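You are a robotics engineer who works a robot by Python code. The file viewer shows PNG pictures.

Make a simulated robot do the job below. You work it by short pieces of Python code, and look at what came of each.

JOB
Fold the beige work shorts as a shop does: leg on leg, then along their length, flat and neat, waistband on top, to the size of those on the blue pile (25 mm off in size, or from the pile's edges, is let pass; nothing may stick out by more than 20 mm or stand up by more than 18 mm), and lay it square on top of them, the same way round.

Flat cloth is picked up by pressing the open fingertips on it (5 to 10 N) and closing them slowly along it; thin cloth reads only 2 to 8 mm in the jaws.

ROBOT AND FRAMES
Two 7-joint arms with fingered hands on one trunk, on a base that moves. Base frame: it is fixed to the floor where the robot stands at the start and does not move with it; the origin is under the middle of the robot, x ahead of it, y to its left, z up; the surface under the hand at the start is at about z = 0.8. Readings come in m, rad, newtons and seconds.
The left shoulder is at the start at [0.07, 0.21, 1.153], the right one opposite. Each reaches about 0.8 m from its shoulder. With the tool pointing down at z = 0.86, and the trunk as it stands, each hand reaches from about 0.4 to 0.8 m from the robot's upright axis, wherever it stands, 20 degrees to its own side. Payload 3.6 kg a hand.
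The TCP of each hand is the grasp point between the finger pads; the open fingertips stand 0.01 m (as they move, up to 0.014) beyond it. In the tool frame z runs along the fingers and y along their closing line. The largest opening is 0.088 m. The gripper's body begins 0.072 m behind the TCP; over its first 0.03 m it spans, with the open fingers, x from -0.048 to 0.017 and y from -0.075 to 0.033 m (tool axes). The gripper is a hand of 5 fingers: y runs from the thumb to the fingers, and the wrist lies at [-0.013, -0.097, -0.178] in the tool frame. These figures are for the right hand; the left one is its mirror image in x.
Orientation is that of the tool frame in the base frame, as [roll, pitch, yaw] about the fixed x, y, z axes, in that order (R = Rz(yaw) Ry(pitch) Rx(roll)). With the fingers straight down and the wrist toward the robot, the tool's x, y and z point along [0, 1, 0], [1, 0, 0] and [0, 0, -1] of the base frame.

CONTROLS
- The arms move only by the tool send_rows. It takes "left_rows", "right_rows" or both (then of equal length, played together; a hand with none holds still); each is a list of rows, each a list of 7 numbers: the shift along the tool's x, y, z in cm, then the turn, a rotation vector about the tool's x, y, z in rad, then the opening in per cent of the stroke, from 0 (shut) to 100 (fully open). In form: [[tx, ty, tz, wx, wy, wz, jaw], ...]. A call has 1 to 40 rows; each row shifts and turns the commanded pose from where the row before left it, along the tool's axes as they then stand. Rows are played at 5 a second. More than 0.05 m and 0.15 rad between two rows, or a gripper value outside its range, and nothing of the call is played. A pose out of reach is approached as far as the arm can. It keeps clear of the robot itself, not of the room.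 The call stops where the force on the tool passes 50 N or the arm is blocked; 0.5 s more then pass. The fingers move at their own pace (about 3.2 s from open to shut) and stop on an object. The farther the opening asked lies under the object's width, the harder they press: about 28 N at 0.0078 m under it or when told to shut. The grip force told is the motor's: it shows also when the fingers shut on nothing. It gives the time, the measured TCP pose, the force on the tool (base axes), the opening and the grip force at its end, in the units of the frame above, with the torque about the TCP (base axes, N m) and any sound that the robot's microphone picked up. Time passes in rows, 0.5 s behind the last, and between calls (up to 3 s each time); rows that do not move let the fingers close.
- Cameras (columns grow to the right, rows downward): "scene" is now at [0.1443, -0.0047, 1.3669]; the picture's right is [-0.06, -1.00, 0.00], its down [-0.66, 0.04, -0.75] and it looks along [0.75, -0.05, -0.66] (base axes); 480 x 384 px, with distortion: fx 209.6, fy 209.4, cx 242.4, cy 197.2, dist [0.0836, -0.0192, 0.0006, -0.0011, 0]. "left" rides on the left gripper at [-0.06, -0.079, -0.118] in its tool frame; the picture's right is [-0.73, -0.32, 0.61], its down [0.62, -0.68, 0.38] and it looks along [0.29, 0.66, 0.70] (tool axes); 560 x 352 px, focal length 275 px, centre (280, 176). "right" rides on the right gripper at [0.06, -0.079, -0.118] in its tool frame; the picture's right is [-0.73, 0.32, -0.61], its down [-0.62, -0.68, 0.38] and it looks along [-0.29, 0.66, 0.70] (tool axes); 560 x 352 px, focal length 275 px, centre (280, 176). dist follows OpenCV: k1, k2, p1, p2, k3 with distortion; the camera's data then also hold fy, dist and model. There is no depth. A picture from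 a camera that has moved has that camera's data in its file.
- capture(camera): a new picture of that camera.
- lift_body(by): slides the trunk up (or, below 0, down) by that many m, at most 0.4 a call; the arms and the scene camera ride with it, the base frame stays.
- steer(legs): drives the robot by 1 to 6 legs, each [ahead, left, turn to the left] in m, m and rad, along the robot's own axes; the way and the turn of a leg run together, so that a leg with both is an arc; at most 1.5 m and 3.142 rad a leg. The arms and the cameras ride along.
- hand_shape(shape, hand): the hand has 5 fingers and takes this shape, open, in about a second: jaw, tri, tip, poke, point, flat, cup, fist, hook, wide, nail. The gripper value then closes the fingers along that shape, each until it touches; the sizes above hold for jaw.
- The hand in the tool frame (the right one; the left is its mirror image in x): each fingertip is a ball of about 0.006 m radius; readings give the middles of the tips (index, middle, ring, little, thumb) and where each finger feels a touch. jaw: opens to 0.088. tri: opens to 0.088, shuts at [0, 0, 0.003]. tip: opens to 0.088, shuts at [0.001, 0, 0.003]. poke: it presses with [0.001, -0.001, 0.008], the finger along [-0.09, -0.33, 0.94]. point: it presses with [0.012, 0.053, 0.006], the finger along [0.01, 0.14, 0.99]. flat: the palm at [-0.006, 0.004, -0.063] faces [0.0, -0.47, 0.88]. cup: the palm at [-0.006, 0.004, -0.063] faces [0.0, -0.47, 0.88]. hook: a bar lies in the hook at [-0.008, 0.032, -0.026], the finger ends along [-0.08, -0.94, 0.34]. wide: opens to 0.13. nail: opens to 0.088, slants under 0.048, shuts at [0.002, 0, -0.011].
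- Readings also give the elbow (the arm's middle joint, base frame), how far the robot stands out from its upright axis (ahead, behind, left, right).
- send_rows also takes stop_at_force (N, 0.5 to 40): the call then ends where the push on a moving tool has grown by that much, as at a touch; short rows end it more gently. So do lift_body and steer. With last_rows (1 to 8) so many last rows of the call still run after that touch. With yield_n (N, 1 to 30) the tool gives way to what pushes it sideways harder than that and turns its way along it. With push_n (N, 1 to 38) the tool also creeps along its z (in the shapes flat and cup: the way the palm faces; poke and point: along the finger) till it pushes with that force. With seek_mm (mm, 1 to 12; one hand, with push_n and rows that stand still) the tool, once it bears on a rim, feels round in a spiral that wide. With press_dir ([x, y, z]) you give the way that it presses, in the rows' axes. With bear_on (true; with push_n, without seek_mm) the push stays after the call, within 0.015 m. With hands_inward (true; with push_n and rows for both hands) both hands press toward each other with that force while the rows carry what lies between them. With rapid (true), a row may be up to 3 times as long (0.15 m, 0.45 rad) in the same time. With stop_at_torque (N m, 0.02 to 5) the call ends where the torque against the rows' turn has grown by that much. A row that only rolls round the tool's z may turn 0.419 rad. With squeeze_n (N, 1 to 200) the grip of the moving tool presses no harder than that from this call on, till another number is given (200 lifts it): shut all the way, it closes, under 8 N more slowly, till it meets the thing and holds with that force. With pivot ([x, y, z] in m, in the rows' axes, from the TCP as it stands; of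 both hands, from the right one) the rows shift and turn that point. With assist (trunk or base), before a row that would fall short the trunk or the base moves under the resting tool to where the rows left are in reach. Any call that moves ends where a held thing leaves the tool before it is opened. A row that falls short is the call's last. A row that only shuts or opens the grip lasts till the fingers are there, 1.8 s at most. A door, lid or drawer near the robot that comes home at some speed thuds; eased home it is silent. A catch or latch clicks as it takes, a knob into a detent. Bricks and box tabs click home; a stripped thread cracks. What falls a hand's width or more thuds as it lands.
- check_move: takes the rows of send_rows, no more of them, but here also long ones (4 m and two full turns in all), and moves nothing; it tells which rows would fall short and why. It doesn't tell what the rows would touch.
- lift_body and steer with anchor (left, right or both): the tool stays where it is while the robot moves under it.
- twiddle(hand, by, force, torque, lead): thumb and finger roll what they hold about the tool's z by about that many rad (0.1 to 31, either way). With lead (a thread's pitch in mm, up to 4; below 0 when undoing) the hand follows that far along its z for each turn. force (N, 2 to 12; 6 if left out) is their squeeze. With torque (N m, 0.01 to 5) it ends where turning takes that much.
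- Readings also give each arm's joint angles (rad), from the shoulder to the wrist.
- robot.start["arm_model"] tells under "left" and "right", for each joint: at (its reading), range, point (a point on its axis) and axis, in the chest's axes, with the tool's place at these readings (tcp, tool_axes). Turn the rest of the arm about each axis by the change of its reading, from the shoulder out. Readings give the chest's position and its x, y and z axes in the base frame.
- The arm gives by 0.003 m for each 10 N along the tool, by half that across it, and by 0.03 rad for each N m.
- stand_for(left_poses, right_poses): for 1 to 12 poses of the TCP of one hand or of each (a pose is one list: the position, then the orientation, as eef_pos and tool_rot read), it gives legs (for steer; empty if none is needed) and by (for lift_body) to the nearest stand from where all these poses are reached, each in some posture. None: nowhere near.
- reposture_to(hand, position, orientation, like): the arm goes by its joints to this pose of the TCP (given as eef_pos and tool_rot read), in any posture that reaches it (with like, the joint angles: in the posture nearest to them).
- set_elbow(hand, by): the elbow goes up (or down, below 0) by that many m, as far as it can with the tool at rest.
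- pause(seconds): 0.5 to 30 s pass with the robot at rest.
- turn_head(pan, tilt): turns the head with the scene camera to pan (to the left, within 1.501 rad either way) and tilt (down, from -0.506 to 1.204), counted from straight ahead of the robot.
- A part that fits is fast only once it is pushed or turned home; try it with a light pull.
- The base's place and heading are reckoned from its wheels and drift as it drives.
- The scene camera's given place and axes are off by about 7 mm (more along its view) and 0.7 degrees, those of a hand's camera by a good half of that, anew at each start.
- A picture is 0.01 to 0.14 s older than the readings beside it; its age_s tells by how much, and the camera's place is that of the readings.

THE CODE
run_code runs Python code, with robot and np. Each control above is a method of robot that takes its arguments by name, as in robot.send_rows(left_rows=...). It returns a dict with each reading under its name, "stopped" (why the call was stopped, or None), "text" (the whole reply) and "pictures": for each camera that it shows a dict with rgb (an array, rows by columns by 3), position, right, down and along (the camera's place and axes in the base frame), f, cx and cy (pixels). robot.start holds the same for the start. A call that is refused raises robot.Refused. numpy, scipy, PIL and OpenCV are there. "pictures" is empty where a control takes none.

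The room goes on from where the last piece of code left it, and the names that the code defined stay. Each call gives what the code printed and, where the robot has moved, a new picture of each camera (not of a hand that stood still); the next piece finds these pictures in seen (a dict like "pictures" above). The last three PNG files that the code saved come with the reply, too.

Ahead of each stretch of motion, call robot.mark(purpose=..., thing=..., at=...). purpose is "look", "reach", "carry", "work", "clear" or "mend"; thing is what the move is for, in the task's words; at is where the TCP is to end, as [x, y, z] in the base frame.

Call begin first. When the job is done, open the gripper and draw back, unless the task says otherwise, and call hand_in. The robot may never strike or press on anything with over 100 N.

Request:
begin()

```text
The code runs in /workdir/runs/start0.
time: 0.0
left_eef_pos: [0.5149, 0.1728, 1.0713]
left_tool_rot: [-3.142, 0.0, 1.573]
left_ft_force: [0.0, 0.0, 0.0]
left_wrist_torque: [0.0, 0.0, 0.0]
left_gripper_width: 0.0877
left_finger_force: 0.0
left_shape: jaw
left_fingertips: [[-0.0054, 0.0491, 0.0026], [0.0095, 0.05, 0.003], [0.0233, 0.0496, -0.0005], [0.036, 0.0479, -0.0168], [0.0002, -0.05, 0.0009]]
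left_joint angles: [-0.789, 2.328, 0.955, 2.056, 1.4, -1.072, 1.26]
left_elbow: [0.244, 0.417, 1.302]
right_eef_pos: [0.6078, -0.2095, 1.3566]
right_tool_rot: [-3.14, 0.0, 1.571]
right_ft_force: [0.0, 0.0, 0.0]
right_wrist_torque: [0.0, 0.0, 0.0]
right_gripper_width: 0.0877
right_finger_force: 0.0
right_shape: jaw
right_fingertips: [[0.0049, 0.0495, 0.0021], [-0.0095, 0.0494, 0.0033], [-0.0229, 0.0493, 0.0006], [-0.0365, 0.0475, -0.0156], [-0.0004, -0.0504, 0.0016]]
right_joint angles: [2.578, -0.173, 2.56, 0.71, -2.524, -1.342, -0.23]
right_elbow: [0.253, -0.173, 1.398]
trunk travel left (down, up): [-0.689, 0.251]
robot x, y, heading: [0.0008, -0.0019, 0.003]
stands out: [0.67, 0.27, 0.49, 0.27]
chest position: [0.0033, 0.0007, 1.153]
chest axes: [[1.0, 0.0, -0.0029], [0.0, 1.0, -0.0006], [0.0029, 0.0006, 1.0]]
head pan, tilt: [-0.061, 0.714]
at 0 s; pictures: scene, right, left
```

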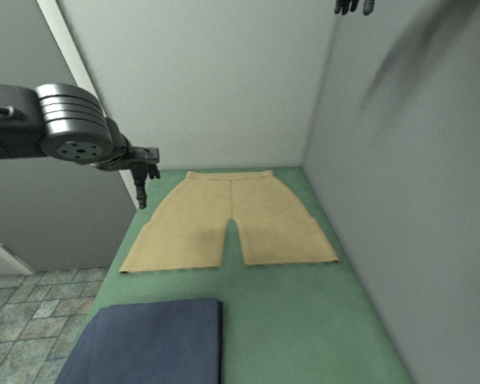

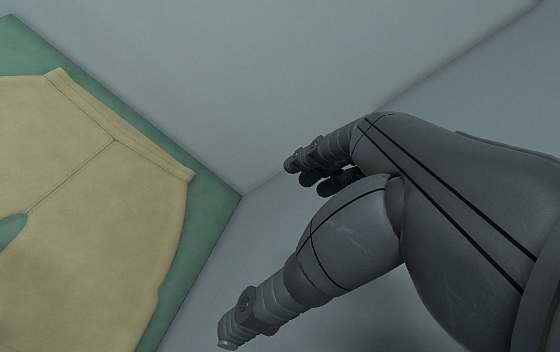

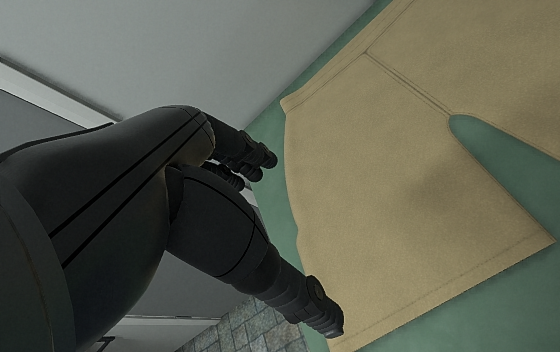

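```python
import numpy as np, cv2, json
from PIL import Image
s=robot.start
print(s.keys())
for k,v in s['pictures'].items():
    print(k,{a:(b if a!='rgb' else b.shape) for a,b in v.items()})
print(s['arm_model'])
print(s['text'])
for k,v in s['pictures'].items():
    Image.fromarray(v['rgb']).resize((v['rgb'].shape[1]*3,v['rgb'].shape[0]*3),Image.BICUBIC).save(k+'0.png')
```

```text
dict_keys(['stopped', 'text', 'time', 'left_eef_pos', 'left_tool_rot', 'left_ft_force', 'left_wrist_torque', 'left_gripper_width', 'left_finger_force', 'left_shape', 'left_fingertips', 'left_joint angles', 'left_elbow', 'right_eef_pos', 'right_tool_rot', 'right_ft_force', 'right_wrist_torque', 'right_gripper_width', 'right_finger_force', 'right_shape', 'right_fingertips', 'right_joint angles', 'right_elbow', 'trunk travel left (down, up)', 'robot x, y, heading', 'stands out', 'chest position', 'chest axes', 'head pan, tilt', 'pictures', 'arm_model'])
scene {'position': array([ 0.1443, -0.0047,  1.3669]), 'right': array([-6.140e-02, -9.981e-01,  8.000e-04]), 'down': array([-0.6559,  0.0397, -0.7538]), 'along': array([ 0.7524, -0.0468, -0.6571]), 'f': 209.6, 'cx': 242.4, 'cy': 197.2, 'fy': 209.4, 'dist': array([ 0.0836, -0.0192,  0.0006, -0.0011,  0.    ]), 'model': 'radial', 'age_s': 0.032, 'rgb': (384, 480, 3)}
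right {'position': array([ 0.5289, -0.1492,  1.475 ]), 'right': array([ 0.3238, -0.7253,  0.6075]), 'down': array([-0.6815, -0.6242, -0.382 ]), 'along': array([ 0.6562, -0.2903, -0.6965]), 'f': 275.1, 'cx': 280.0, 'cy': 176.0, 'age_s': 0.047, 'rgb': (352, 560, 3)}
left {'position': array([0.4357, 0.1138, 1.1887]), 'right': array([-0.3226, -0.7268, -0.6065]), 'down': array([-0.6823,  0.6226, -0.3832]), 'along': array([ 0.6561,  0.2902, -0.6966]), 'f': 275.1, 'cx': 280.0, 'cy': 176.0, 'age_s': 0.036, 'rgb': (352, 560, 3)}
{'left': {'at': [-0.78889, 2.32879, 0.95452, 2.05617, 1.39958, -1.07146, 1.25926], 'range': [[-1.15192, 2.96706], [-0.40143, 2.56563], [-2.56563, 2.56563], [0.03491, 2.51327], [-2.86234, 2.86234], [-1.41372, 1.41372], [-3.00197, 3.00197]], 'point': [[0.0667, 0.1416, 0.0004], [0.0667, 0.2096, 0.0005], [0.1115, 0.2764, 0.0452], [0.24, 0.4159, 0.1499], [0.3109, 0.3492, 0.1422], [0.4109, 0.1839, 0.0989], [0.4443, 0.184, 0.0552]], 'axis': [[0.0, -1.0, -0.0006], [0.7066, 0.0004, -0.7076], [-0.4864, -0.7259, -0.4862], [0.2796, 0.3979, -0.8738], [-0.5052, 0.8349, 0.2185], [-0.7568, -0.307, -0.577], [-0.6059, -0.0014, 0.7955]], 'slides': [False, False, False, False, False, False, False], 'tcp': [0.5087, 0.1715, -0.0784], 'tool_axes': [[-0.0013, 1.0, 0.0007], [1.0, 0.0013, 0.0052], [0.0052, 0.0007, -1.0]]}, 'right': {'at': [2.57803, -0.17261, 2.56075, 0.71017, -2.52375, -1.34303, -0.23056], 'range': [[-1.15192, 2.96706], [-0.40143, 2.56563], [-2.56563, 2.56563], [0.03491, 2.51327], [-2.86234, 2.86234], [-1.41372, 1.41372], [-3.00197, 3.00197]], 'point': [[0.0667, -0.1431, 0.0003], [0.0667, -0.211, 0.0002], [0.1149, -0.1953, 0.077], [0.2495, -0.1742, 0.2455], [0.3258, -0.1798, 0.3062], [0.5024, -0.2239, 0.3843], [0.5357, -0.2238, 0.3406]], 'axis': [[0.0, -1.0, -0.0006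], [0.8468, 0.0003, -0.5319], [0.524, 0.1712, 0.8344], [0.3884, 0.8238, -0.4129], [0.8915, -0.2226, 0.3945], [-0.1815, -0.9735, -0.139], [0.6056, 0.0007, -0.7958]], 'slides': [False, False, False, False, False, False, False], 'tcp': [0.6001, -0.2111, 0.207], 'tool_axes': [[-0.0004, 1.0, 0.0005], [1.0, 0.0004, 0.0048], [0.0048, 0.0005, -1.0]]}}
time: 0.0
left_eef_pos: [0.5149, 0.1728, 1.0713]
left_tool_rot: [-3.142, 0.0, 1.573]
left_ft_force: [0.0, 0.0, 0.0]
left_wrist_torque: [0.0, 0.0, 0.0]
left_gripper_width: 0.0877
left_finger_force: 0.0
left_shape: jaw
left_fingertips: [[-0.0054, 0.0491, 0.0026], [0.0095, 0.05, 0.003], [0.0233, 0.0496, -0.0005], [0.036, 0.0479, -0.0168], [0.0002, -0.05, 0.0009]]
left_joint angles: [-0.789, 2.328, 0.955, 2.056, 1.4, -1.072, 1.26]
left_elbow: [0.244, 0.417, 1.302]
right_eef_pos: [0.6078, -0.2095, 1.3566]
right_tool_rot: [-3.14, 0.0, 1.571]
right_ft_force: [0.0, 0.0, 0.0]
right_wrist_torque: [0.0, 0.0, 0.0]
right_gripper_width: 0.0877
right_finger_force: 0.0
right_shape: jaw
right_fingertips: [[0.0049, 0.0495, 0.0021], [-0.0095, 0.0494, 0.0033], [-0.0229, 0.0493, 0.0006], [-0.0365, 0.0475, -0.0156], [-0.0004, -0.0504, 0.0016]]
right_joint angles: [2.578, -0.173, 2.56, 0.71, -2.524, -1.342, -0.23]
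right_elbow: [0.253, -0.173, 1.398]
trunk travel left (down, up): [-0.689, 0.251]
robot x, y, heading: [0.0008, -0.0019, 0.003]
stands out: [0.67, 0.27, 0.49, 0.27]
chest position: [0.0033, 0.0007, 1.153]
chest axes: [[1.0, 0.0, -0.0029], [0.0, 1.0, -0.0006], [0.0029, 0.0006, 1.0]]
head pan, tilt: [-0.061, 0.714]
at 0 s; pictures: scene0.png, right0.png, left0.png
```

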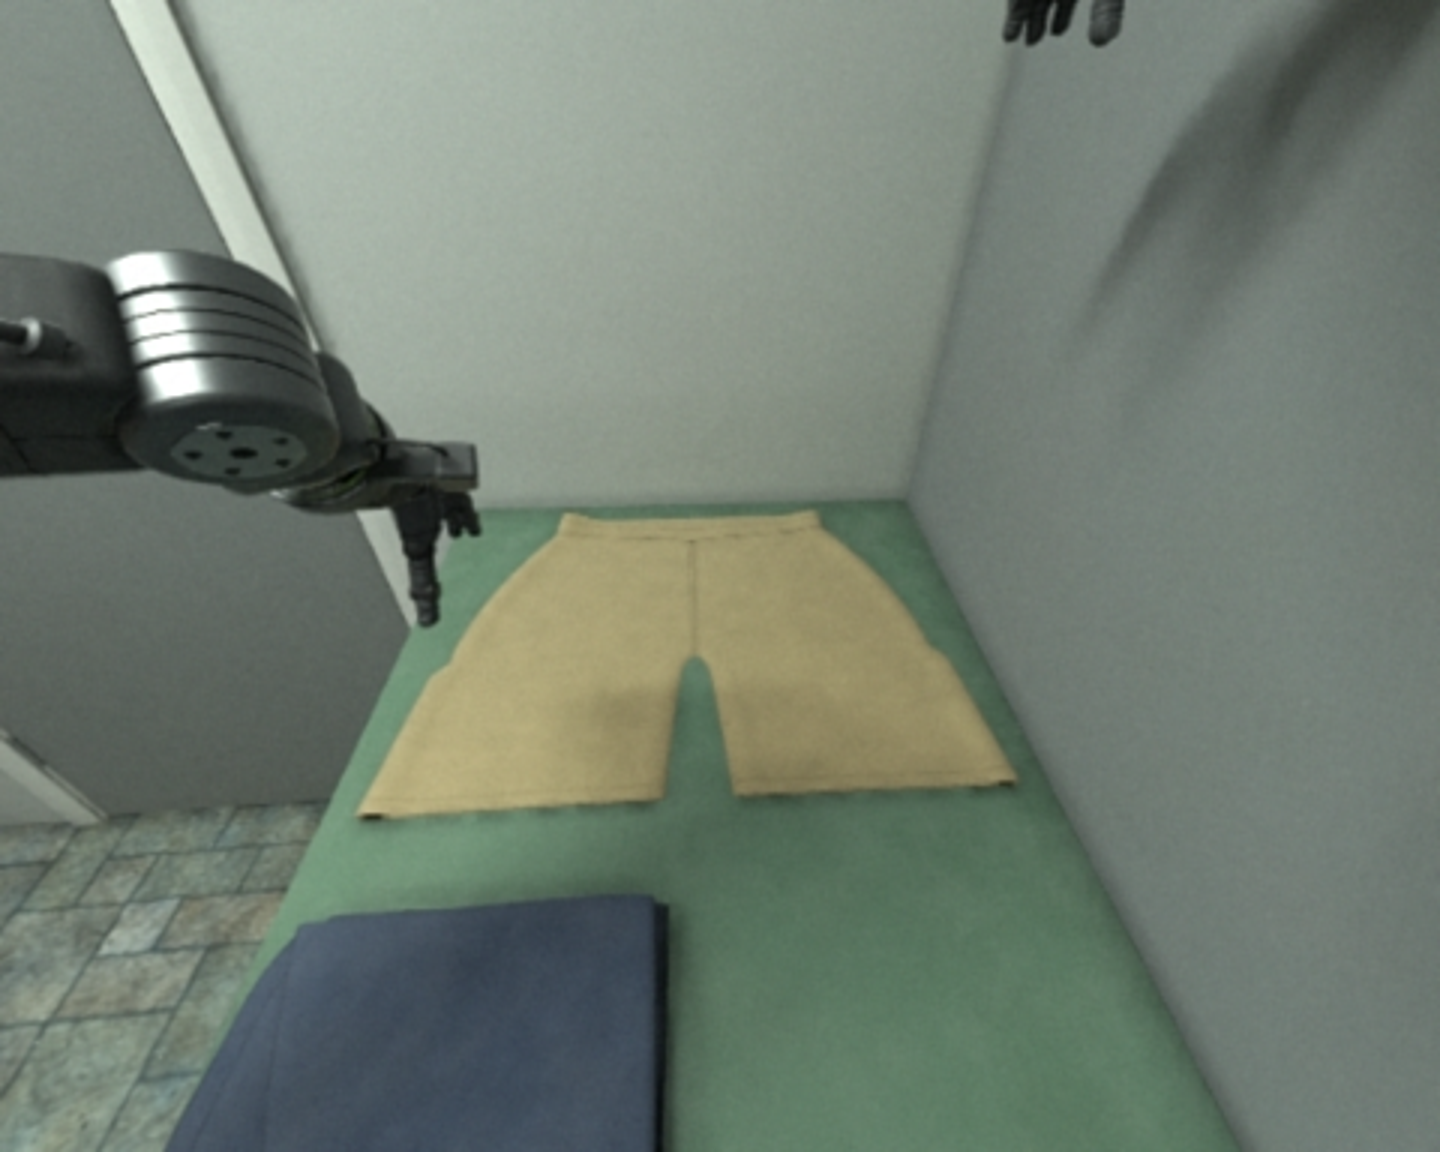

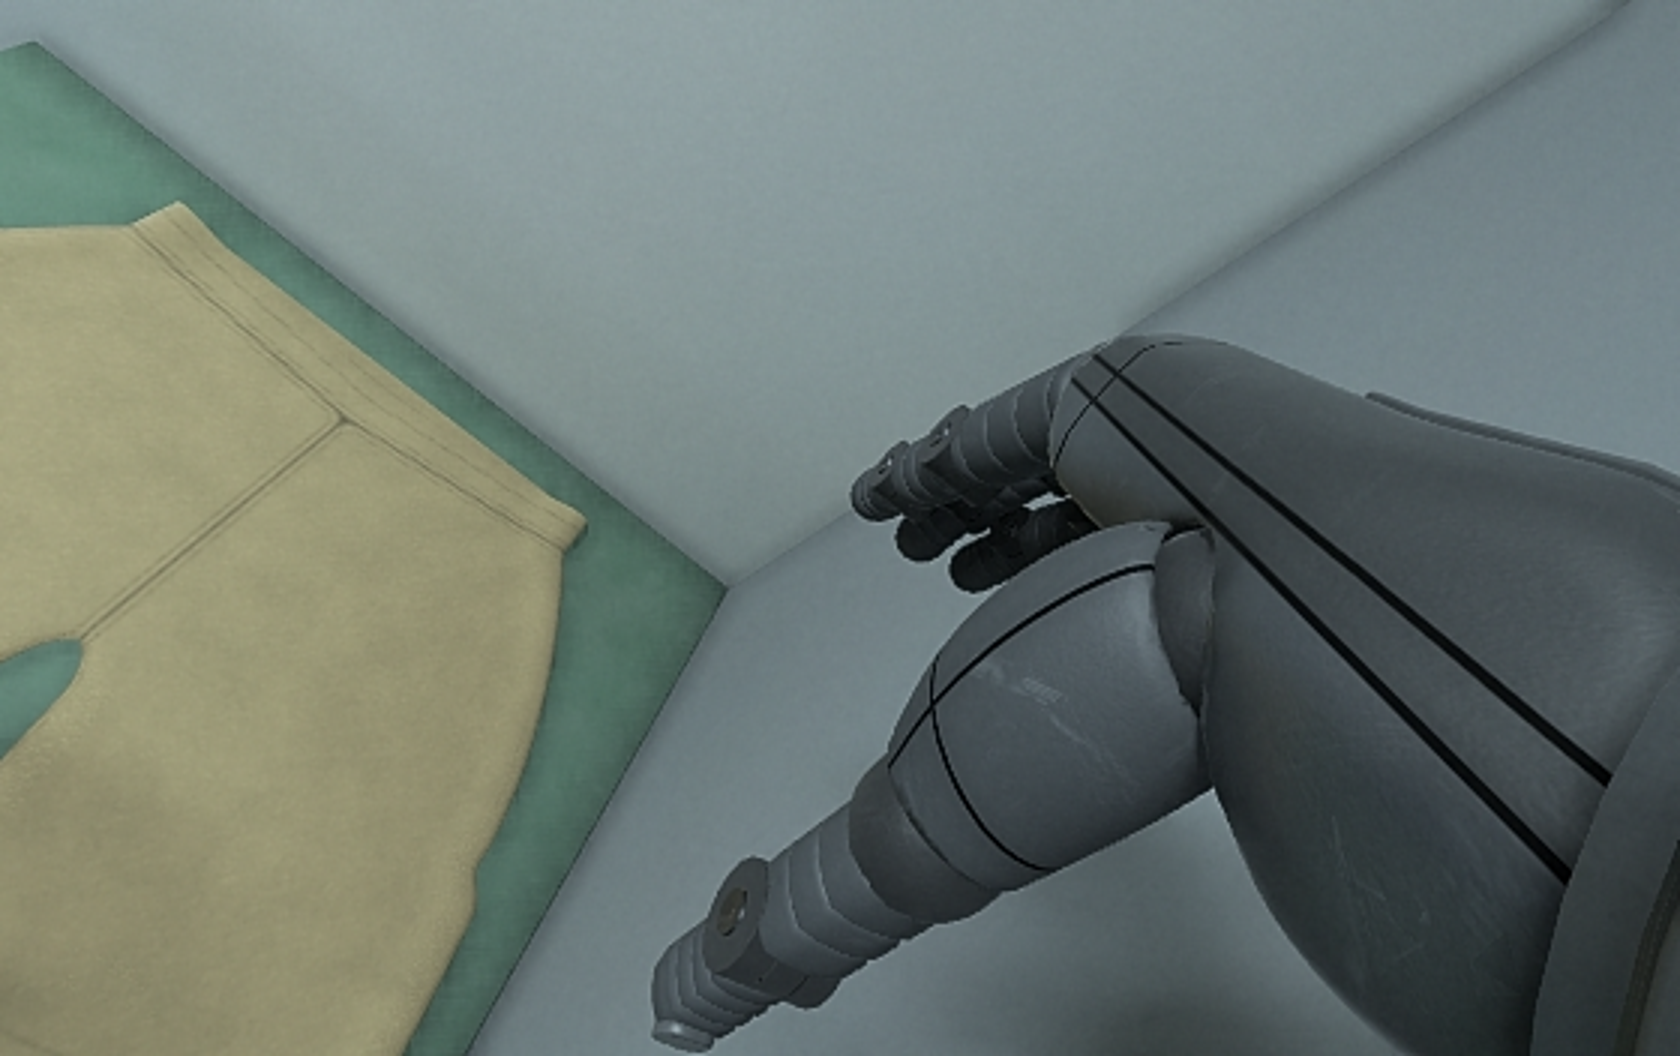

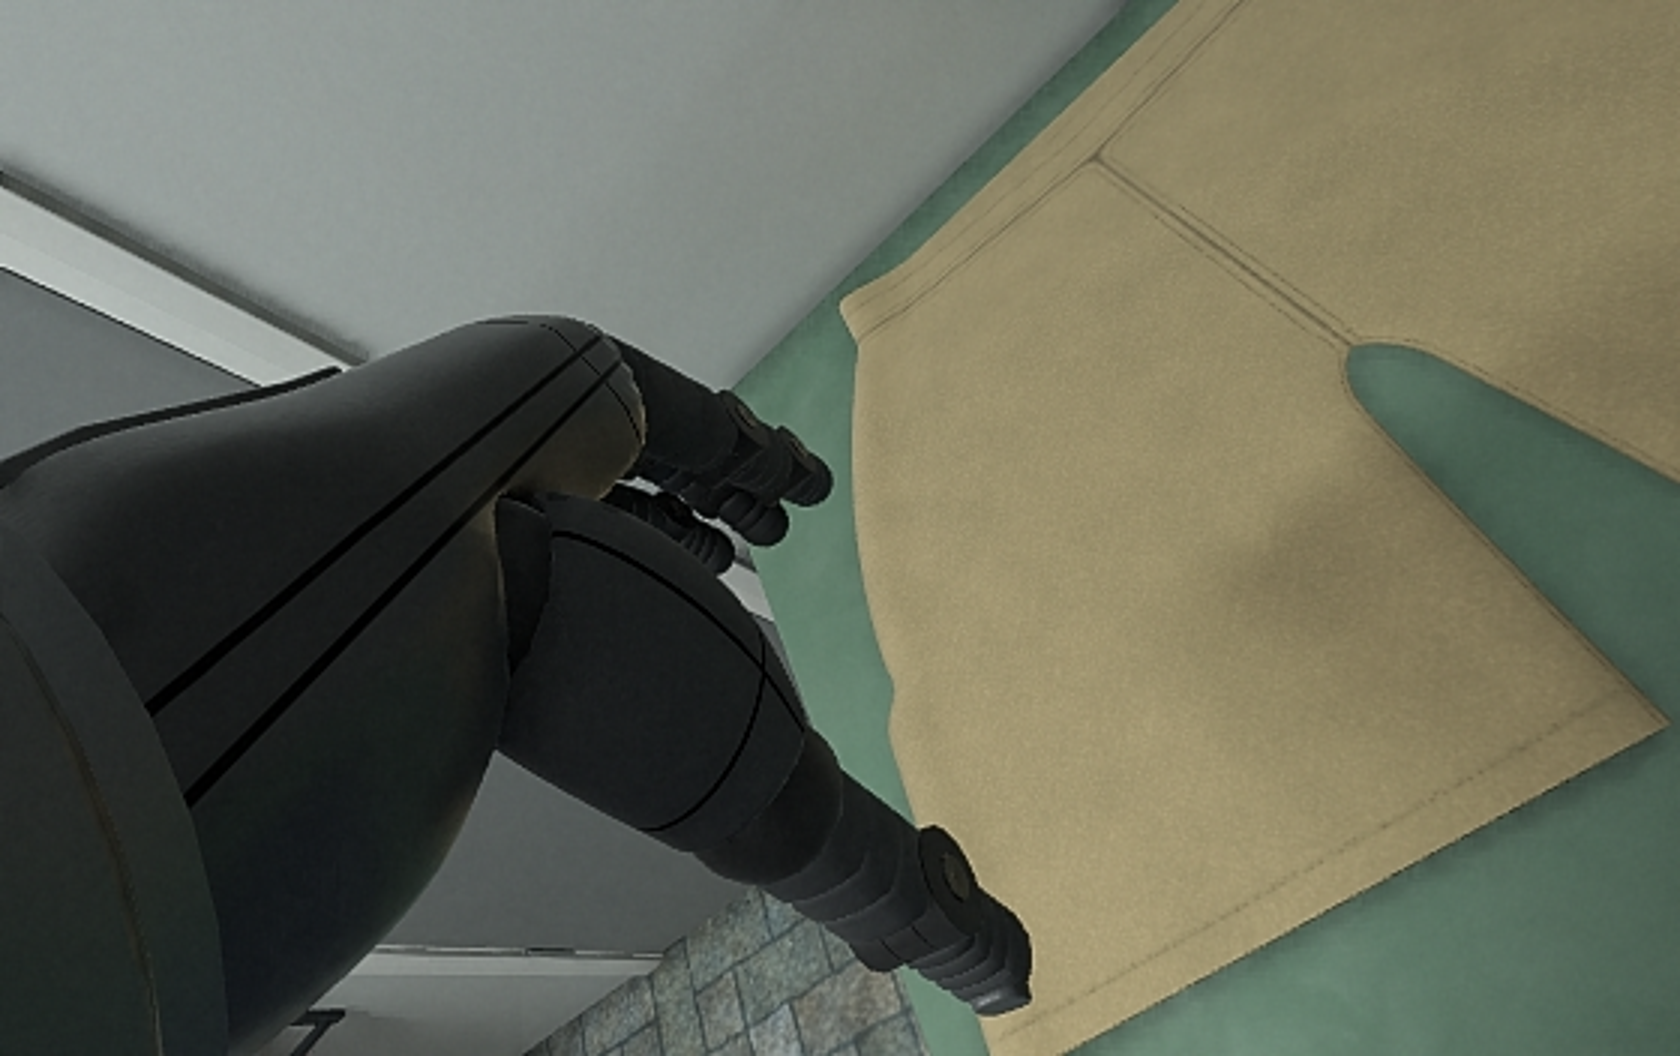

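```python
from scipy.spatial.transform import Rotation as Rot
def proj(c,P):
    P=np.asarray(P,float); d=P-np.asarray(c['position'])
    x=d@np.asarray(c['right']); y=d@np.asarray(c['down']); z=d@np.asarray(c['along'])
    x=x/z;y=y/z
    if 'dist' in c:
        k1,k2,p1,p2,k3=c['dist']; r2=x*x+y*y
        rad=1+k1*r2+k2*r2**2+k3*r2**3
        xd=x*rad+2*p1*x*y+p2*(r2+2*x*x); yd=y*rad+p1*(r2+2*y*y)+2*p2*x*y
        bad=(r2>3.2)
        x,y=np.where(bad,1e3,xd),yd
    u=c['f']*x+c['cx']; v=c.get('fy',c['f'])*y+c['cy']
    u=np.where(z>0,u,-1e3)
    return np.stack([u,v],-1)
def ray(c,u,v):
    K=np.array([[c['f'],0,c['cx']],[0,c.get('fy',c['f']),c['cy']],[0,0,1]])
    if 'dist' in c:
        p=cv2.undistortPointsIter(np.array([[[u,v]]],float),K,np.asarray(c['dist']),None,None,(3,100,1e-9))[0,0]
    else: p=[(u-c['cx'])/c['f'],(v-c['cy'])/c['f']]
    d=p[0]*np.asarray(c['right'])+p[1]*np.asarray(c['down'])+np.asarray(c['along'])
    return d/np.linalg.norm(d)
def hit(c,u,v,z):
    d=ray(c,u,v); o=np.asarray(c['position']); return o+d*(z-o[2])/d[2]
def tri(obs):
    A=np.zeros((3,3));b=np.zeros(3)
    for c,u,v in obs:
        d=ray(c,u,v);M=np.eye(3)-np.outer(d,d);A+=M;b+=M@np.asarray(c['position'])
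    p=np.linalg.solve(A,b)
    return p,[np.round(proj(c,p)-[u,v],1) for c,u,v in obs]
def ortho(c,z,xr=(0.1,1.15),yr=(-0.45,0.5),s=1000,grid=True,gain=1.0,step=0.05):
    xs=np.arange(xr[1],xr[0],-1/s); ys=np.arange(yr[1],yr[0],-1/s)
    X,Y=np.meshgrid(xs,ys,indexing='ij')
    uv=proj(c,np.stack([X,Y,np.full_like(X,z)],-1)).astype(np.float32)
    im=cv2.remap(np.ascontiguousarray(c['rgb']),uv[...,0],uv[...,1],cv2.INTER_CUBIC)
    im=np.clip(im.astype(float)*gain,0,255).astype(np.uint8)
    if grid:
        ov=im.copy()
        for x in np.arange(np.ceil(xr[0]/step)*step,xr[1],step):
            r=int(round((xr[1]-x)*s)); cv2.line(ov,(0,r),(im.shape[1],r),(255,255,255),1)
            cv2.putText(im,'%.2f'%x,(0,r-2),0,0.4,(255,255,0),1);cv2.putText(ov,'%.2f'%x,(0,r-2),0,0.4,(255,255,0),1)
        for y in np.arange(np.ceil(yr[0]/step)*step,yr[1],step):
            r=int(round((yr[1]-y)*s)); cv2.line(ov,(r,0),(r,im.shape[0]),(255,255,255),1)
            cv2.putText(im,'%.2f'%y,(r+1,12),0,0.4,(255,255,0),1);cv2.putText(ov,'%.2f'%y,(r+1,12),0,0.4,(255,255,0),1)
        im=cv2.addWeighted(im,0.75,ov,0.25,0)
    return im
def save(im,n,k=1):
    I=Image.fromarray(im)
    if k!=1: I=I.resize((int(I.width*k),int(I.height*k)),Image.BICUBIC)
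    I.save(n)
P0=s['pictures']
for name,ob in dict(crotch=[('scene',695,657),('right',80,642),('left',1350,347)],T=[('scene',693,541),('right',342,421),('left',1098,157)],
   wl=[('scene',565,514),('right',180,203),('left',840,302)],wr=[('scene',817,512),('right',587,521)],hl=[('scene',664,798),('left',1670,722)],
   tc=[('scene',905,499),('right',726,587)],tl=[('right',36,41),('left',733,388)]).items():
    print(name,*tri([(P0[c],(u+.5)/3-.5,(v+.5)/3-.5) for c,u,v in ob]))
robot.mark(purpose='look',thing='blue pile',at=list(s['left_eef_pos']))
r=robot.turn_head(pan=0.0,tilt=1.08)
print(r['text'])
c=robot.capture(camera='scene')['pictures']['scene']; C1=c
save(c['rgb'],'scene1.png',3)
save(ortho(c,0.8),'o1.png')
```

```text
crotch [0.66440516 0.00118288 0.81298502] [array([ 0.4, -0.2]), array([-0.3, -1.4]), array([1.5, 1. ])]
T [8.84690946e-01 4.32859367e-04 8.19918946e-01] [array([0.1, 0.5]), array([-0.2, -0.4]), array([-0.1, -1. ])]
wl [0.94271465 0.18617736 0.83509824] [array([0.6, 0.4]), array([-0.7, -0.9]), array([-0.4, -0.2])]
wr [ 0.94699757 -0.19298404  0.82279942] [array([0.3, 0.1]), array([-0.3, -0.5])]
hl [0.48163407 0.03543271 0.81177141] [array([ 0.4, -0.3]), array([-0.4,  1.2])]
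tc [ 0.99030067 -0.34084774  0.81272417] [array([-0.1, -0. ]), array([0.1, 0.2])]
tl [0.96158811 0.30214028 0.84332398] [array([3.4, 7.1]), array([-5.7,  0.1])]
time: 1.2
left_eef_pos: [0.515, 0.1726, 1.0715]
left_tool_rot: [-3.14, 0.002, 1.573]
left_ft_force: [-0.2, 0.0, 0.1]
left_wrist_torque: [0.0, -0.01, 0.01]
left_gripper_width: 0.0877
left_finger_force: 0.0
left_shape: jaw
left_fingertips: [[-0.0054, 0.0491, 0.0026], [0.0095, 0.05, 0.003], [0.0233, 0.0496, -0.0005], [0.036, 0.0479, -0.0168], [0.0002, -0.05, 0.0009]]
left_joint angles: [-0.789, 2.33, 0.955, 2.054, 1.401, -1.072, 1.258]
left_elbow: [0.244, 0.416, 1.302]
right_eef_pos: [0.6076, -0.2095, 1.3563]
right_tool_rot: [-3.14, 0.002, 1.571]
right_ft_force: [0.1, 0.0, -0.1]
right_wrist_torque: [0.0, 0.02, 0.0]
right_gripper_width: 0.0877
right_finger_force: 0.1
right_shape: jaw
right_fingertips: [[0.0049, 0.0495, 0.0021], [-0.0095, 0.0494, 0.0033], [-0.0229, 0.0493, 0.0006], [-0.0365, 0.0475, -0.0156], [-0.0004, -0.0504, 0.0016]]
right_joint angles: [2.578, -0.173, 2.56, 0.712, -2.524, -1.342, -0.232]
right_elbow: [0.253, -0.173, 1.398]
trunk travel left (down, up): [-0.689, 0.251]
robot x, y, heading: [0.0008, -0.0019, 0.003]
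stands out: [0.67, 0.27, 0.49, 0.27]
chest position: [0.0033, 0.0007, 1.153]
chest axes: [[1.0, 0.0, -0.0028], [0.0, 1.0, -0.0006], [0.0028, 0.0006, 1.0]]
head pan, tilt: [0.0, 1.079]
at 1 s; pictures: scene, scene1.png, o1.png
```

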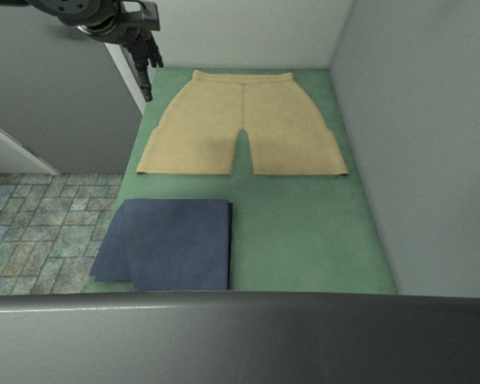

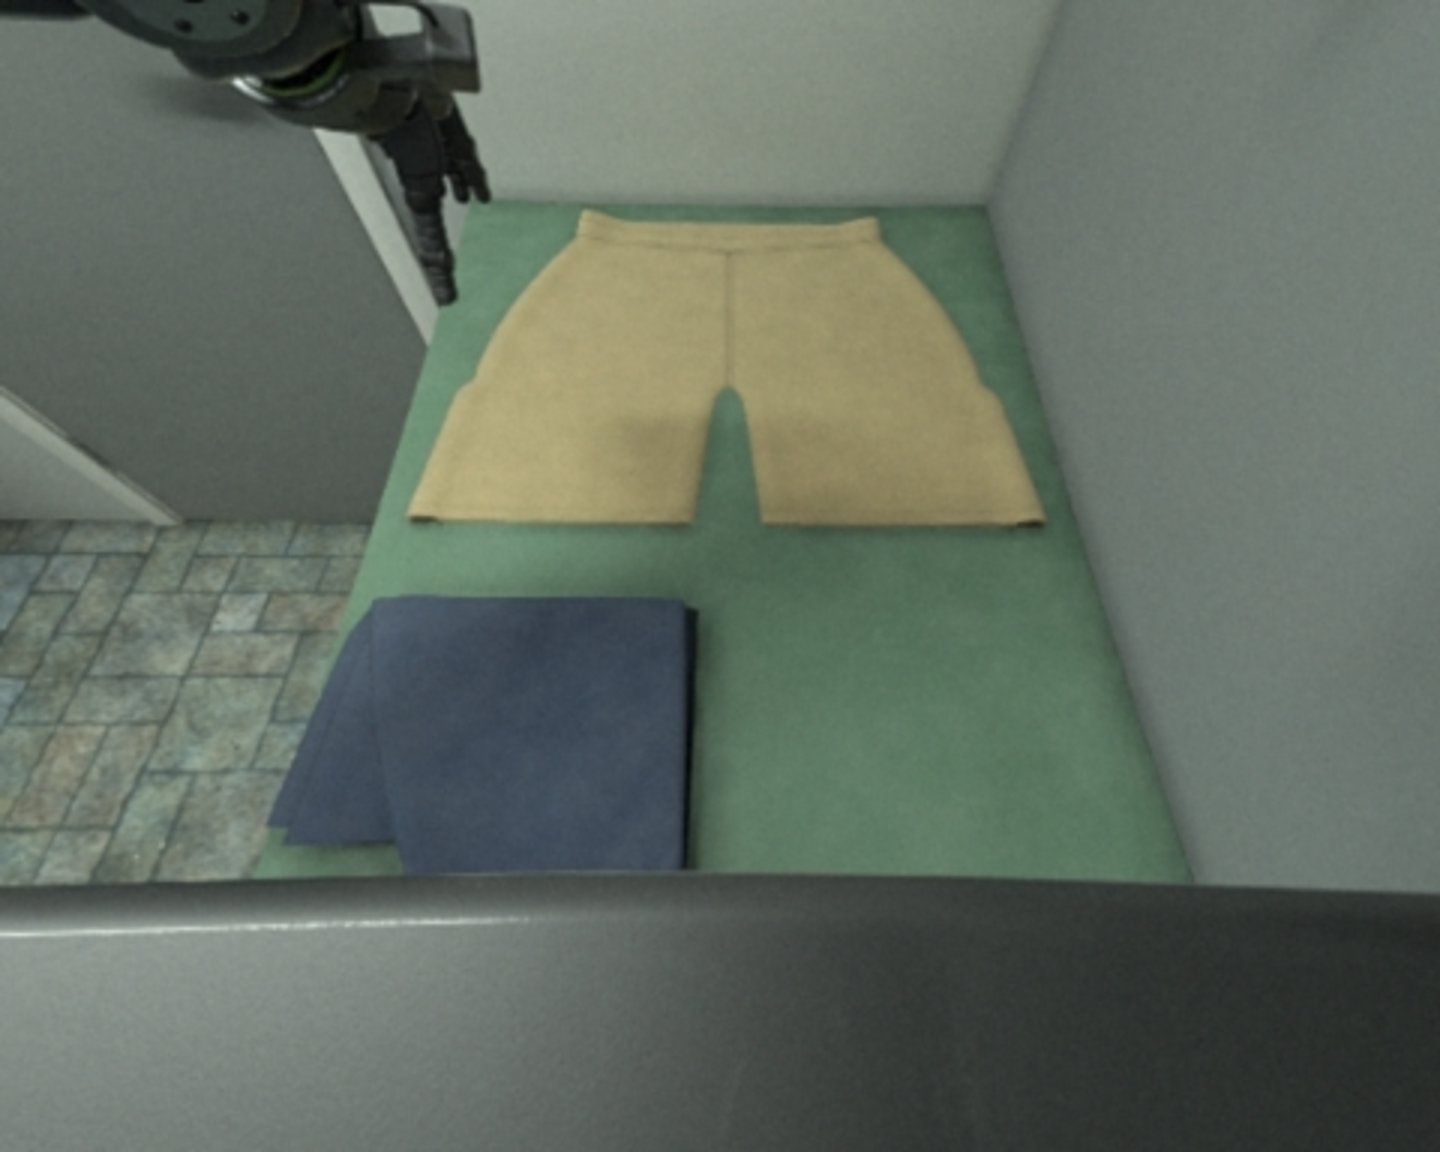

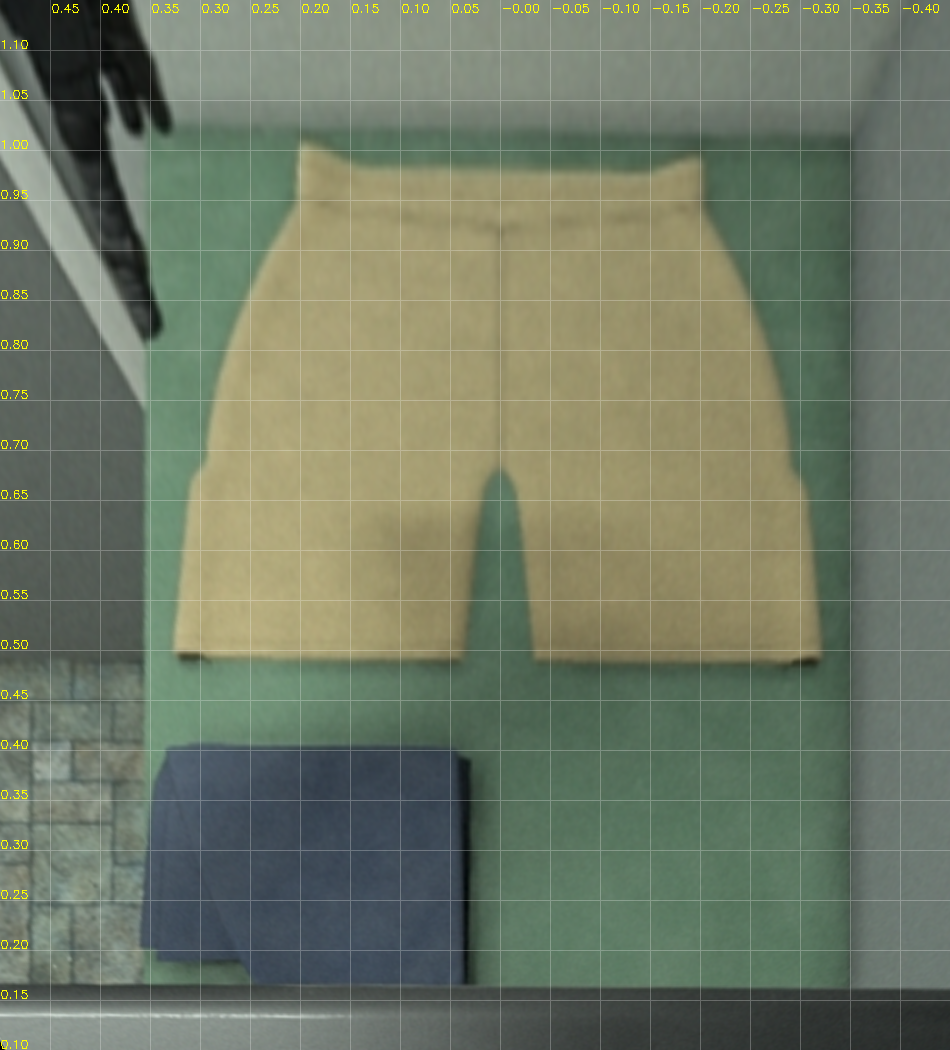

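```python
print({a:b for a,b in C1.items() if a!='rgb'})
def pose(p,yaw=np.pi/2,roll=-np.pi,pitch=0): return list(p)+[roll,pitch,yaw]
for L,Rr in [([pose([0.92,0.17,0.82])],[pose([0.92,0.02,0.82])]),([pose([0.92,-0.17,0.82],0)],[pose([0.52,-0.29,0.82],0)]),
   (None,[pose([0.92,-0.17,0.82])]),([pose([0.3,0.3,0.85])],[pose([0.3,0.06,0.85])])]:
    try:
        kw={}
        if L: kw['left_poses']=L
        if Rr: kw['right_poses']=Rr
        print(robot.stand_for(**kw))
    except Exception as e: print('ERR',e)
robot.mark(purpose='look',thing='floor beside the table',at=list(s['left_eef_pos']))
r=robot.turn_head(pan=1.2,tilt=0.9)
c=robot.capture(camera='scene')['pictures']['scene']; C2=c
save(c['rgb'],'scene2.png',3)
save(ortho(c,0.0,xr=(-1,1.5),yr=(-0.2,2.3),s=400,step=0.2),'o2.png')
```

```text
{'position': array([1.2230e-01, 8.0000e-04, 1.3378e+00]), 'right': array([ 1.e-04, -1.e+00,  6.e-04]), 'down': array([-8.824e-01, -4.000e-04, -4.706e-01]), 'along': array([ 4.706e-01, -5.000e-04, -8.824e-01]), 'f': 209.6, 'cx': 242.4, 'cy': 197.2, 'fy': 209.4, 'dist': array([ 0.0836, -0.0192,  0.0006, -0.0011,  0.    ]), 'model': 'radial', 'age_s': 0.043}
{'stopped': None, 'text': 'legs: [[0.45, 0.45, 0.0], [0.0, 0.0, -0.524]]\nby: -0.1', 'legs': [[0.45, 0.45, 0.0], [0.0, 0.0, -0.524]], 'by': -0.1, 'pictures': {}}
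{'stopped': None, 'text': 'legs: [[0.6, 0.375, 0.0], [0.0, 0.0, -1.047]]\nby: -0.1', 'legs': [[0.6, 0.375, 0.0], [0.0, 0.0, -1.047]], 'by': -0.1, 'pictures': {}}
{'stopped': None, 'text': 'legs: [[0.675, 0.45, 0.0], [0.0, 0.0, -0.524]]\nby: 0.0', 'legs': [[0.675, 0.45, 0.0], [0.0, 0.0, -0.524]], 'by': 0.0, 'pictures': {}}
{'stopped': None, 'text': 'legs: []\nby: 0.1', 'legs': [], 'by': 0.1, 'pictures': {}}
at 3 s; pictures: scene, scene2.png, o2.png
```

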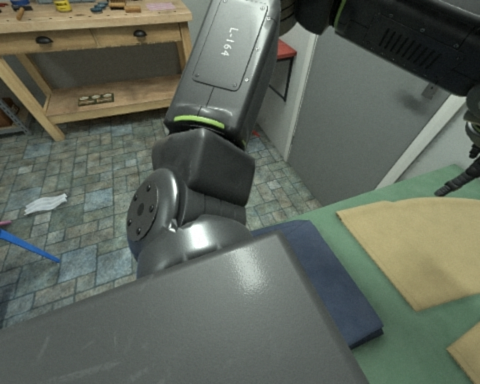

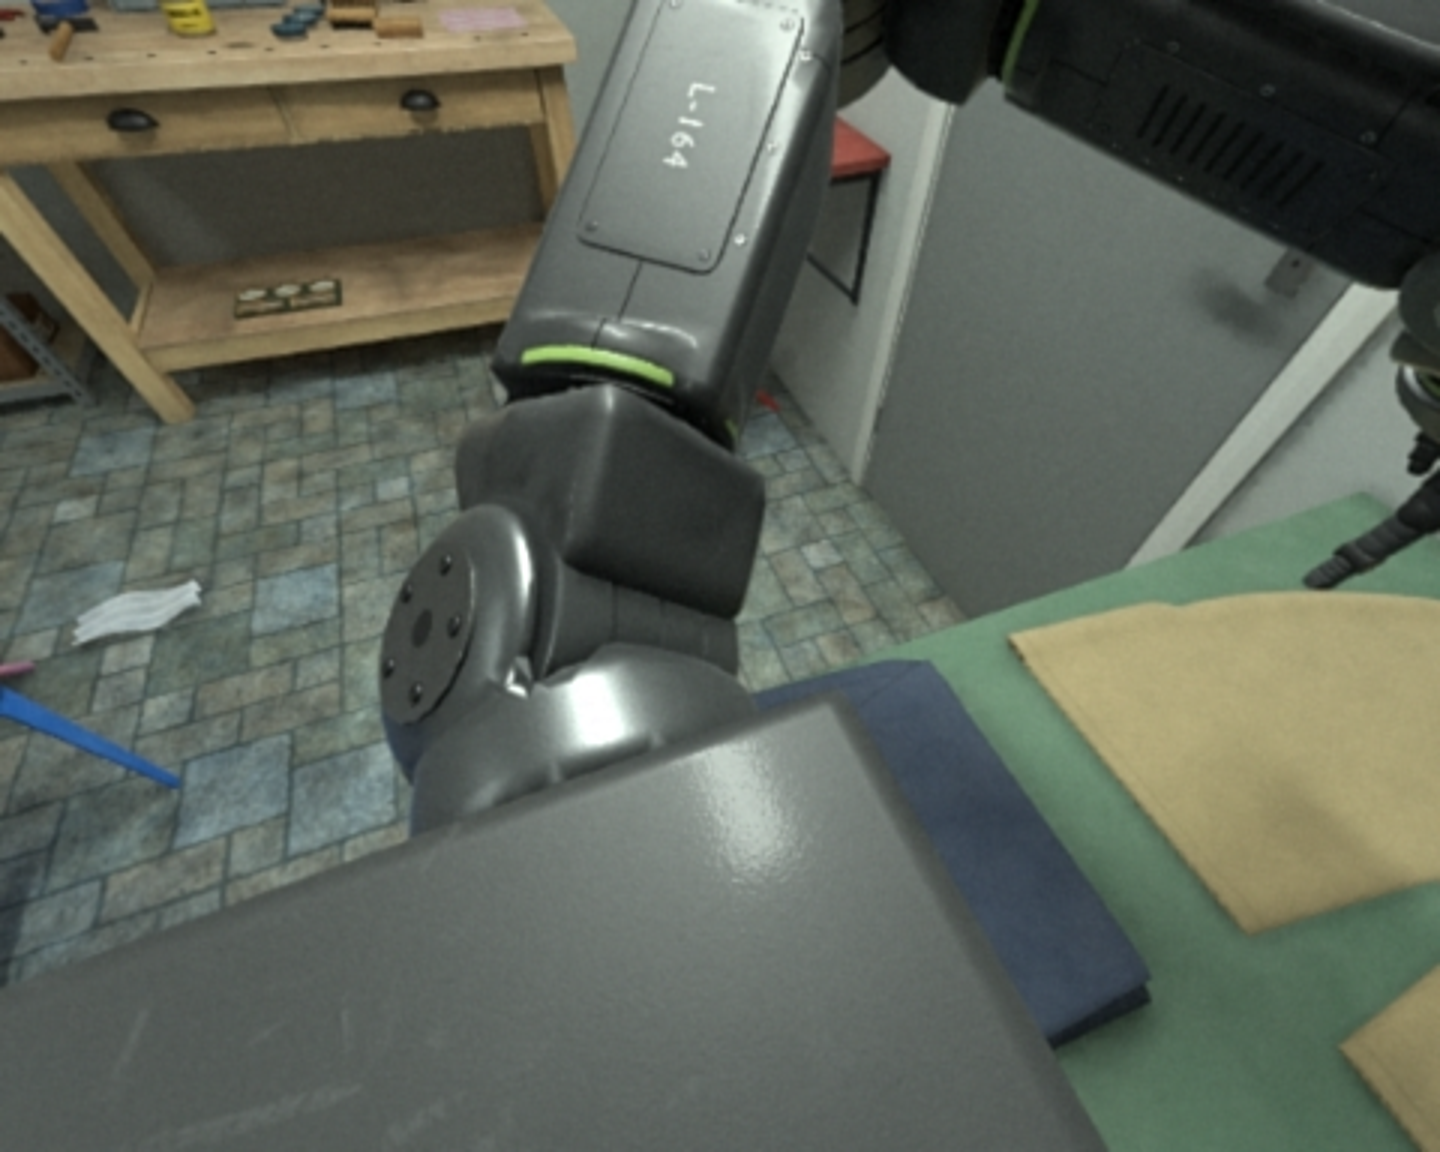

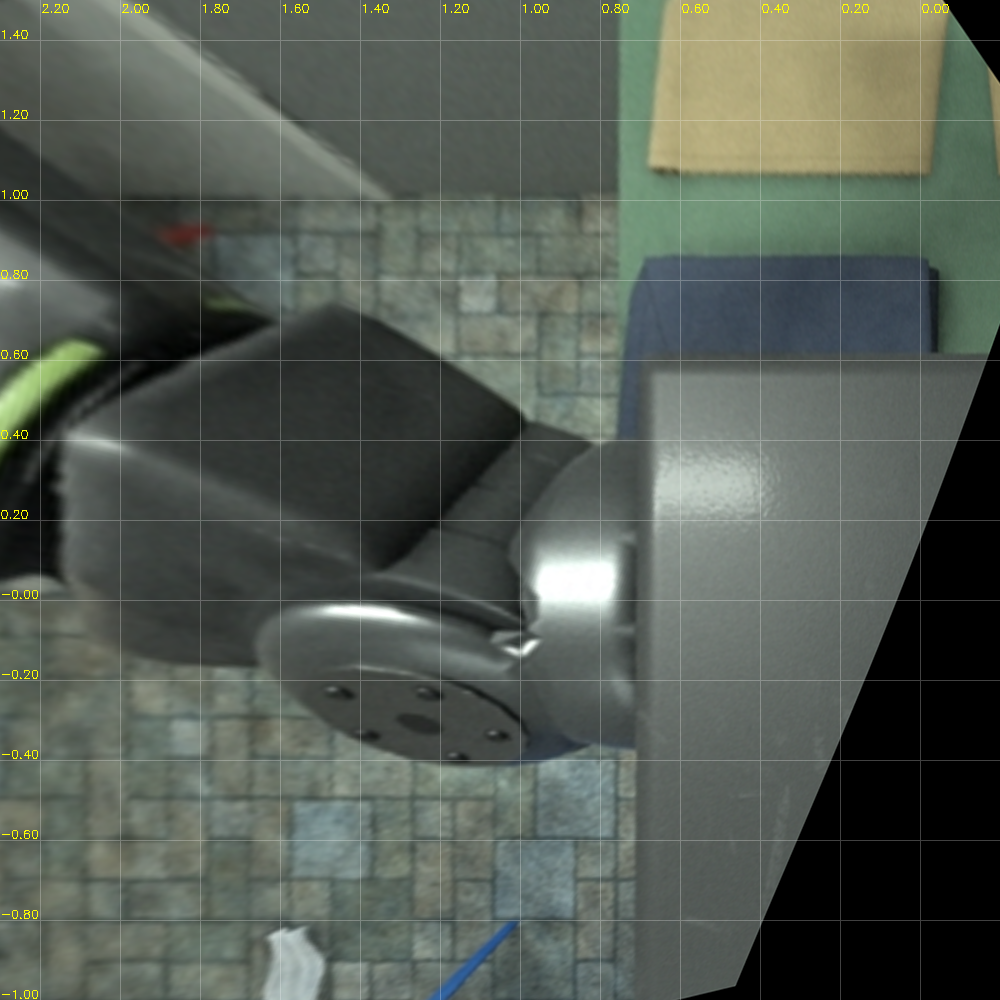

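```python
for L,Rr in [([pose([0.15,0.2,0.9]),pose([0.3,0.2,0.9])],[pose([0.15,-0.2,0.9]),pose([0.3,-0.2,0.9])]),
             ([pose([-0.1,0.3,1.0]),pose([0.2,0.3,1.0])],[pose([-0.1,-0.1,1.0]),pose([0.2,-0.1,1.0])]),
             ([pose([-0.3,0.3,1.0]),pose([0.0,0.3,1.0])],[pose([-0.3,-0.1,1.0]),pose([0.0,-0.1,1.0])]),
             ([pose([0.92,-0.17,0.82],0),pose([0.92,0.17,0.83],0)],[pose([0.52,-0.27,0.82],0),pose([0.52,0.29,0.83],0)]),
             ([pose([0.92,0.17,0.82]),pose([0.47,0.17,0.84])],[pose([0.92,0.02,0.82]),pose([0.47,0.02,0.84])]),
             ]:
    try: print(robot.stand_for(left_poses=L,right_poses=Rr)['text'])
    except Exception as e: print('ERR',e)
AM=s['arm_model']
def fk(h,q):
    m=AM[h]; R=np.eye(3); t=np.zeros(3); pts=[];axs=[]
    for i in range(7):
        a=np.array(m['axis'][i]);a=a/np.linalg.norm(a);p=np.array(m['point'][i])
        pts.append(R@p+t);axs.append(R@a)
        Ri=Rot.from_rotvec(a*(q[i]-m['at'][i])).as_matrix()
        t=R@(p-Ri@p)+t; R=R@Ri
    return R@np.array(m['tcp'])+t, R@np.array(m['tool_axes']).T, np.array(pts),np.array(axs)
for h in ['left','right']:
    p,R,pts,axs=fk(h,s[h+'_joint angles']); print(p+s['chest position'],s[h+'_eef_pos'],pts[3]+s['chest position'],s[h+'_elbow'])
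    print(np.round(fk(h,np.zeros(7))[2],3),np.round(fk(h,np.zeros(7))[3],2))
cr=C1['rgb'][185:300,75:250]
save(np.clip((cr.astype(float)-25)*2.8,0,255).astype(np.uint8),'pile.png',7)
```

```text
legs: []
by: 0.2
legs: [[-0.3, 0.0, 0.0]]
by: -0.2
legs: None
by: None
legs: [[0.6, 0.375, 0.0], [0.0, 0.0, -1.571]]
by: 0.1
legs: None
by: None
[0.51200384 0.17236295 1.07471818] [0.5149, 0.1728, 1.0713] [0.24319707 0.41677468 1.302778  ] [0.244, 0.417, 1.302]
[[ 0.067  0.142  0.   ]
 [ 0.067  0.21   0.   ]
 [ 0.067  0.21  -0.092]
 [ 0.097  0.21  -0.306]
 [ 0.068  0.21  -0.399]
 [ 0.068  0.21  -0.597]
 [ 0.068  0.21  -0.652]] [[ 0. -1. -0.]
 [ 1. -0.  0.]
 [-0. -0.  1.]
 [-0. -1. -0.]
 [-0. -0.  1.]
 [-0. -1. -0.]
 [-0. -0.  1.]]
[ 0.60356407 -0.21053112  1.360196  ] [0.6078, -0.2095, 1.3566] [ 0.25279125 -0.17339907  1.39849136] [0.253, -0.173, 1.398]
[[ 0.067 -0.143  0.   ]
 [ 0.067 -0.211  0.   ]
 [ 0.067 -0.211 -0.092]
 [ 0.097 -0.211 -0.306]
 [ 0.068 -0.211 -0.4  ]
 [ 0.068 -0.211 -0.598]
 [ 0.068 -0.211 -0.653]] [[ 0. -1. -0.]
 [-1. -0. -0.]
 [ 0.  0. -1.]
 [ 0. -1. -0.]
 [ 0.  0. -1.]
 [ 0. -1. -0.]
 [ 0.  0. -1.]]
at 3 s; pictures: scene, pile.png
```

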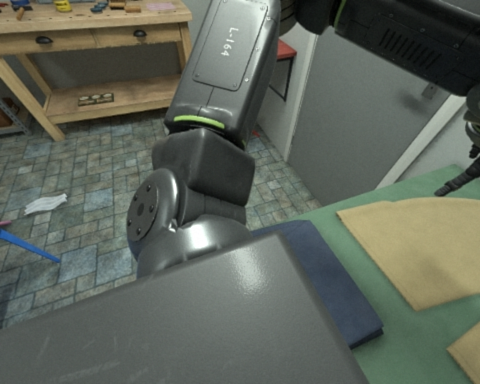

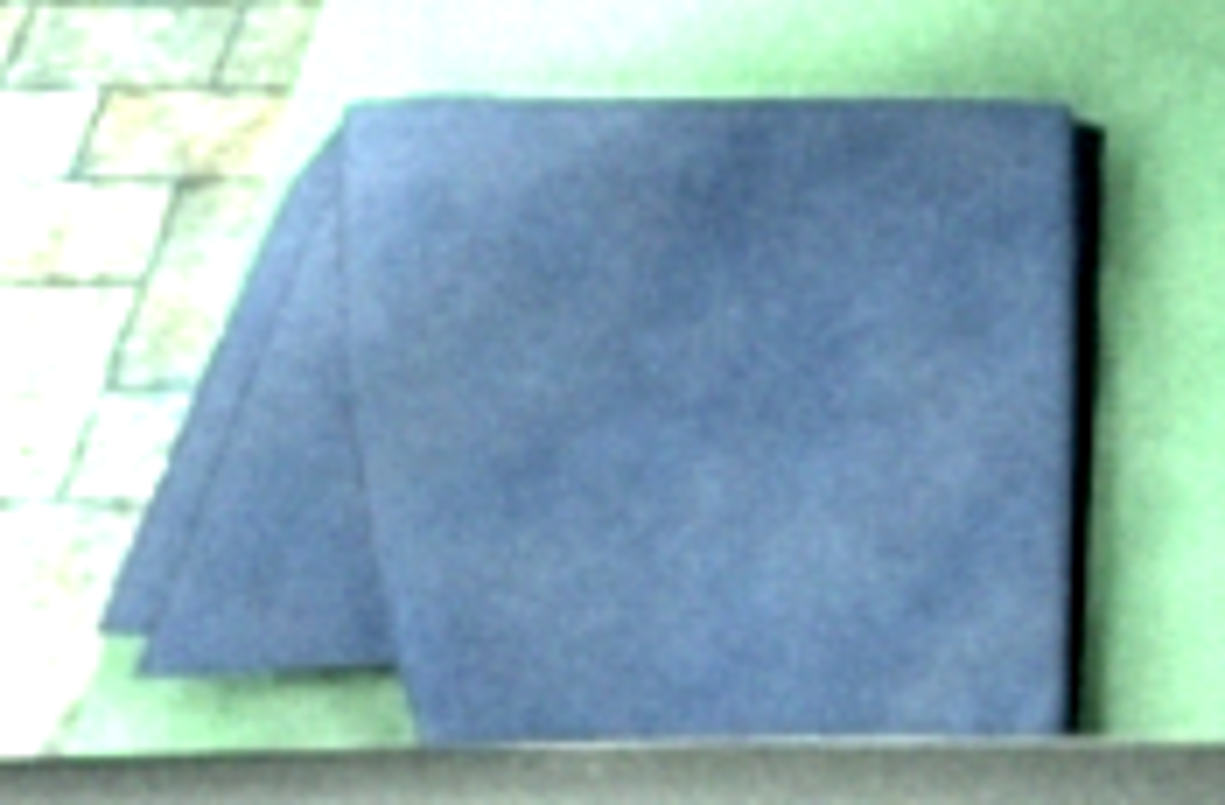

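```python
def brief(r):
    print('t',r.get('time'),'stopped',r['stopped'],'base',r.get('robot x, y, heading'),'chest',r.get('chest position'),'out',r.get('stands out'))
    for h in ['left','right']:
        print(h,r.get(h+'_eef_pos'),r.get(h+'_tool_rot'),'F',r.get(h+'_ft_force'),'w',r.get(h+'_gripper_width'),'gf',r.get(h+'_finger_force'),'elb',r.get(h+'_elbow'),'q',r.get(h+'_joint angles'))
robot.mark(purpose='reach',thing='beige work shorts (way round the table)',at=[0.215,0.173,1.07])
robot.turn_head(pan=0.1,tilt=0.95)
r=robot.steer(legs=[[-0.3,0.0,0.0]]); brief(r); last=r
c=robot.capture(camera='scene')['pictures']['scene']; C3=c
CL3=robot.capture(camera='left')['pictures']['left']
CR3=robot.capture(camera='right')['pictures']['right']
save(c['rgb'],'scene3.png',3)
save(CL3['rgb'],'left3.png',3)
save(ortho(c,0.81,xr=(0,1.05)),'o3.png')
```

```text
t 7.5 stopped None base [-0.2864, 0.0008, 0.002] chest [-0.2814, -0.0011, 1.153] out [0.67, 0.27, 0.49, 0.27]
left [0.2306, 0.1702, 1.0707] [-3.138, 0.002, 1.571] F [-0.2, 0.1, 0.1] w 0.0877 gf 0.0 elb [-0.041, 0.415, 1.302] q [-0.789, 2.33, 0.955, 2.054, 1.401, -1.072, 1.257]
right [0.3229, -0.2124, 1.3556] [-3.138, 0.002, 1.569] F [-0.1, 0.1, -0.2] w 0.0877 gf 0.1 elb [-0.032, -0.175, 1.398] q [2.578, -0.173, 2.56, 0.712, -2.524, -1.344, -0.232]
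at 8 s; pictures: scene, right, left, scene3.png, left3.png, o3.png
```

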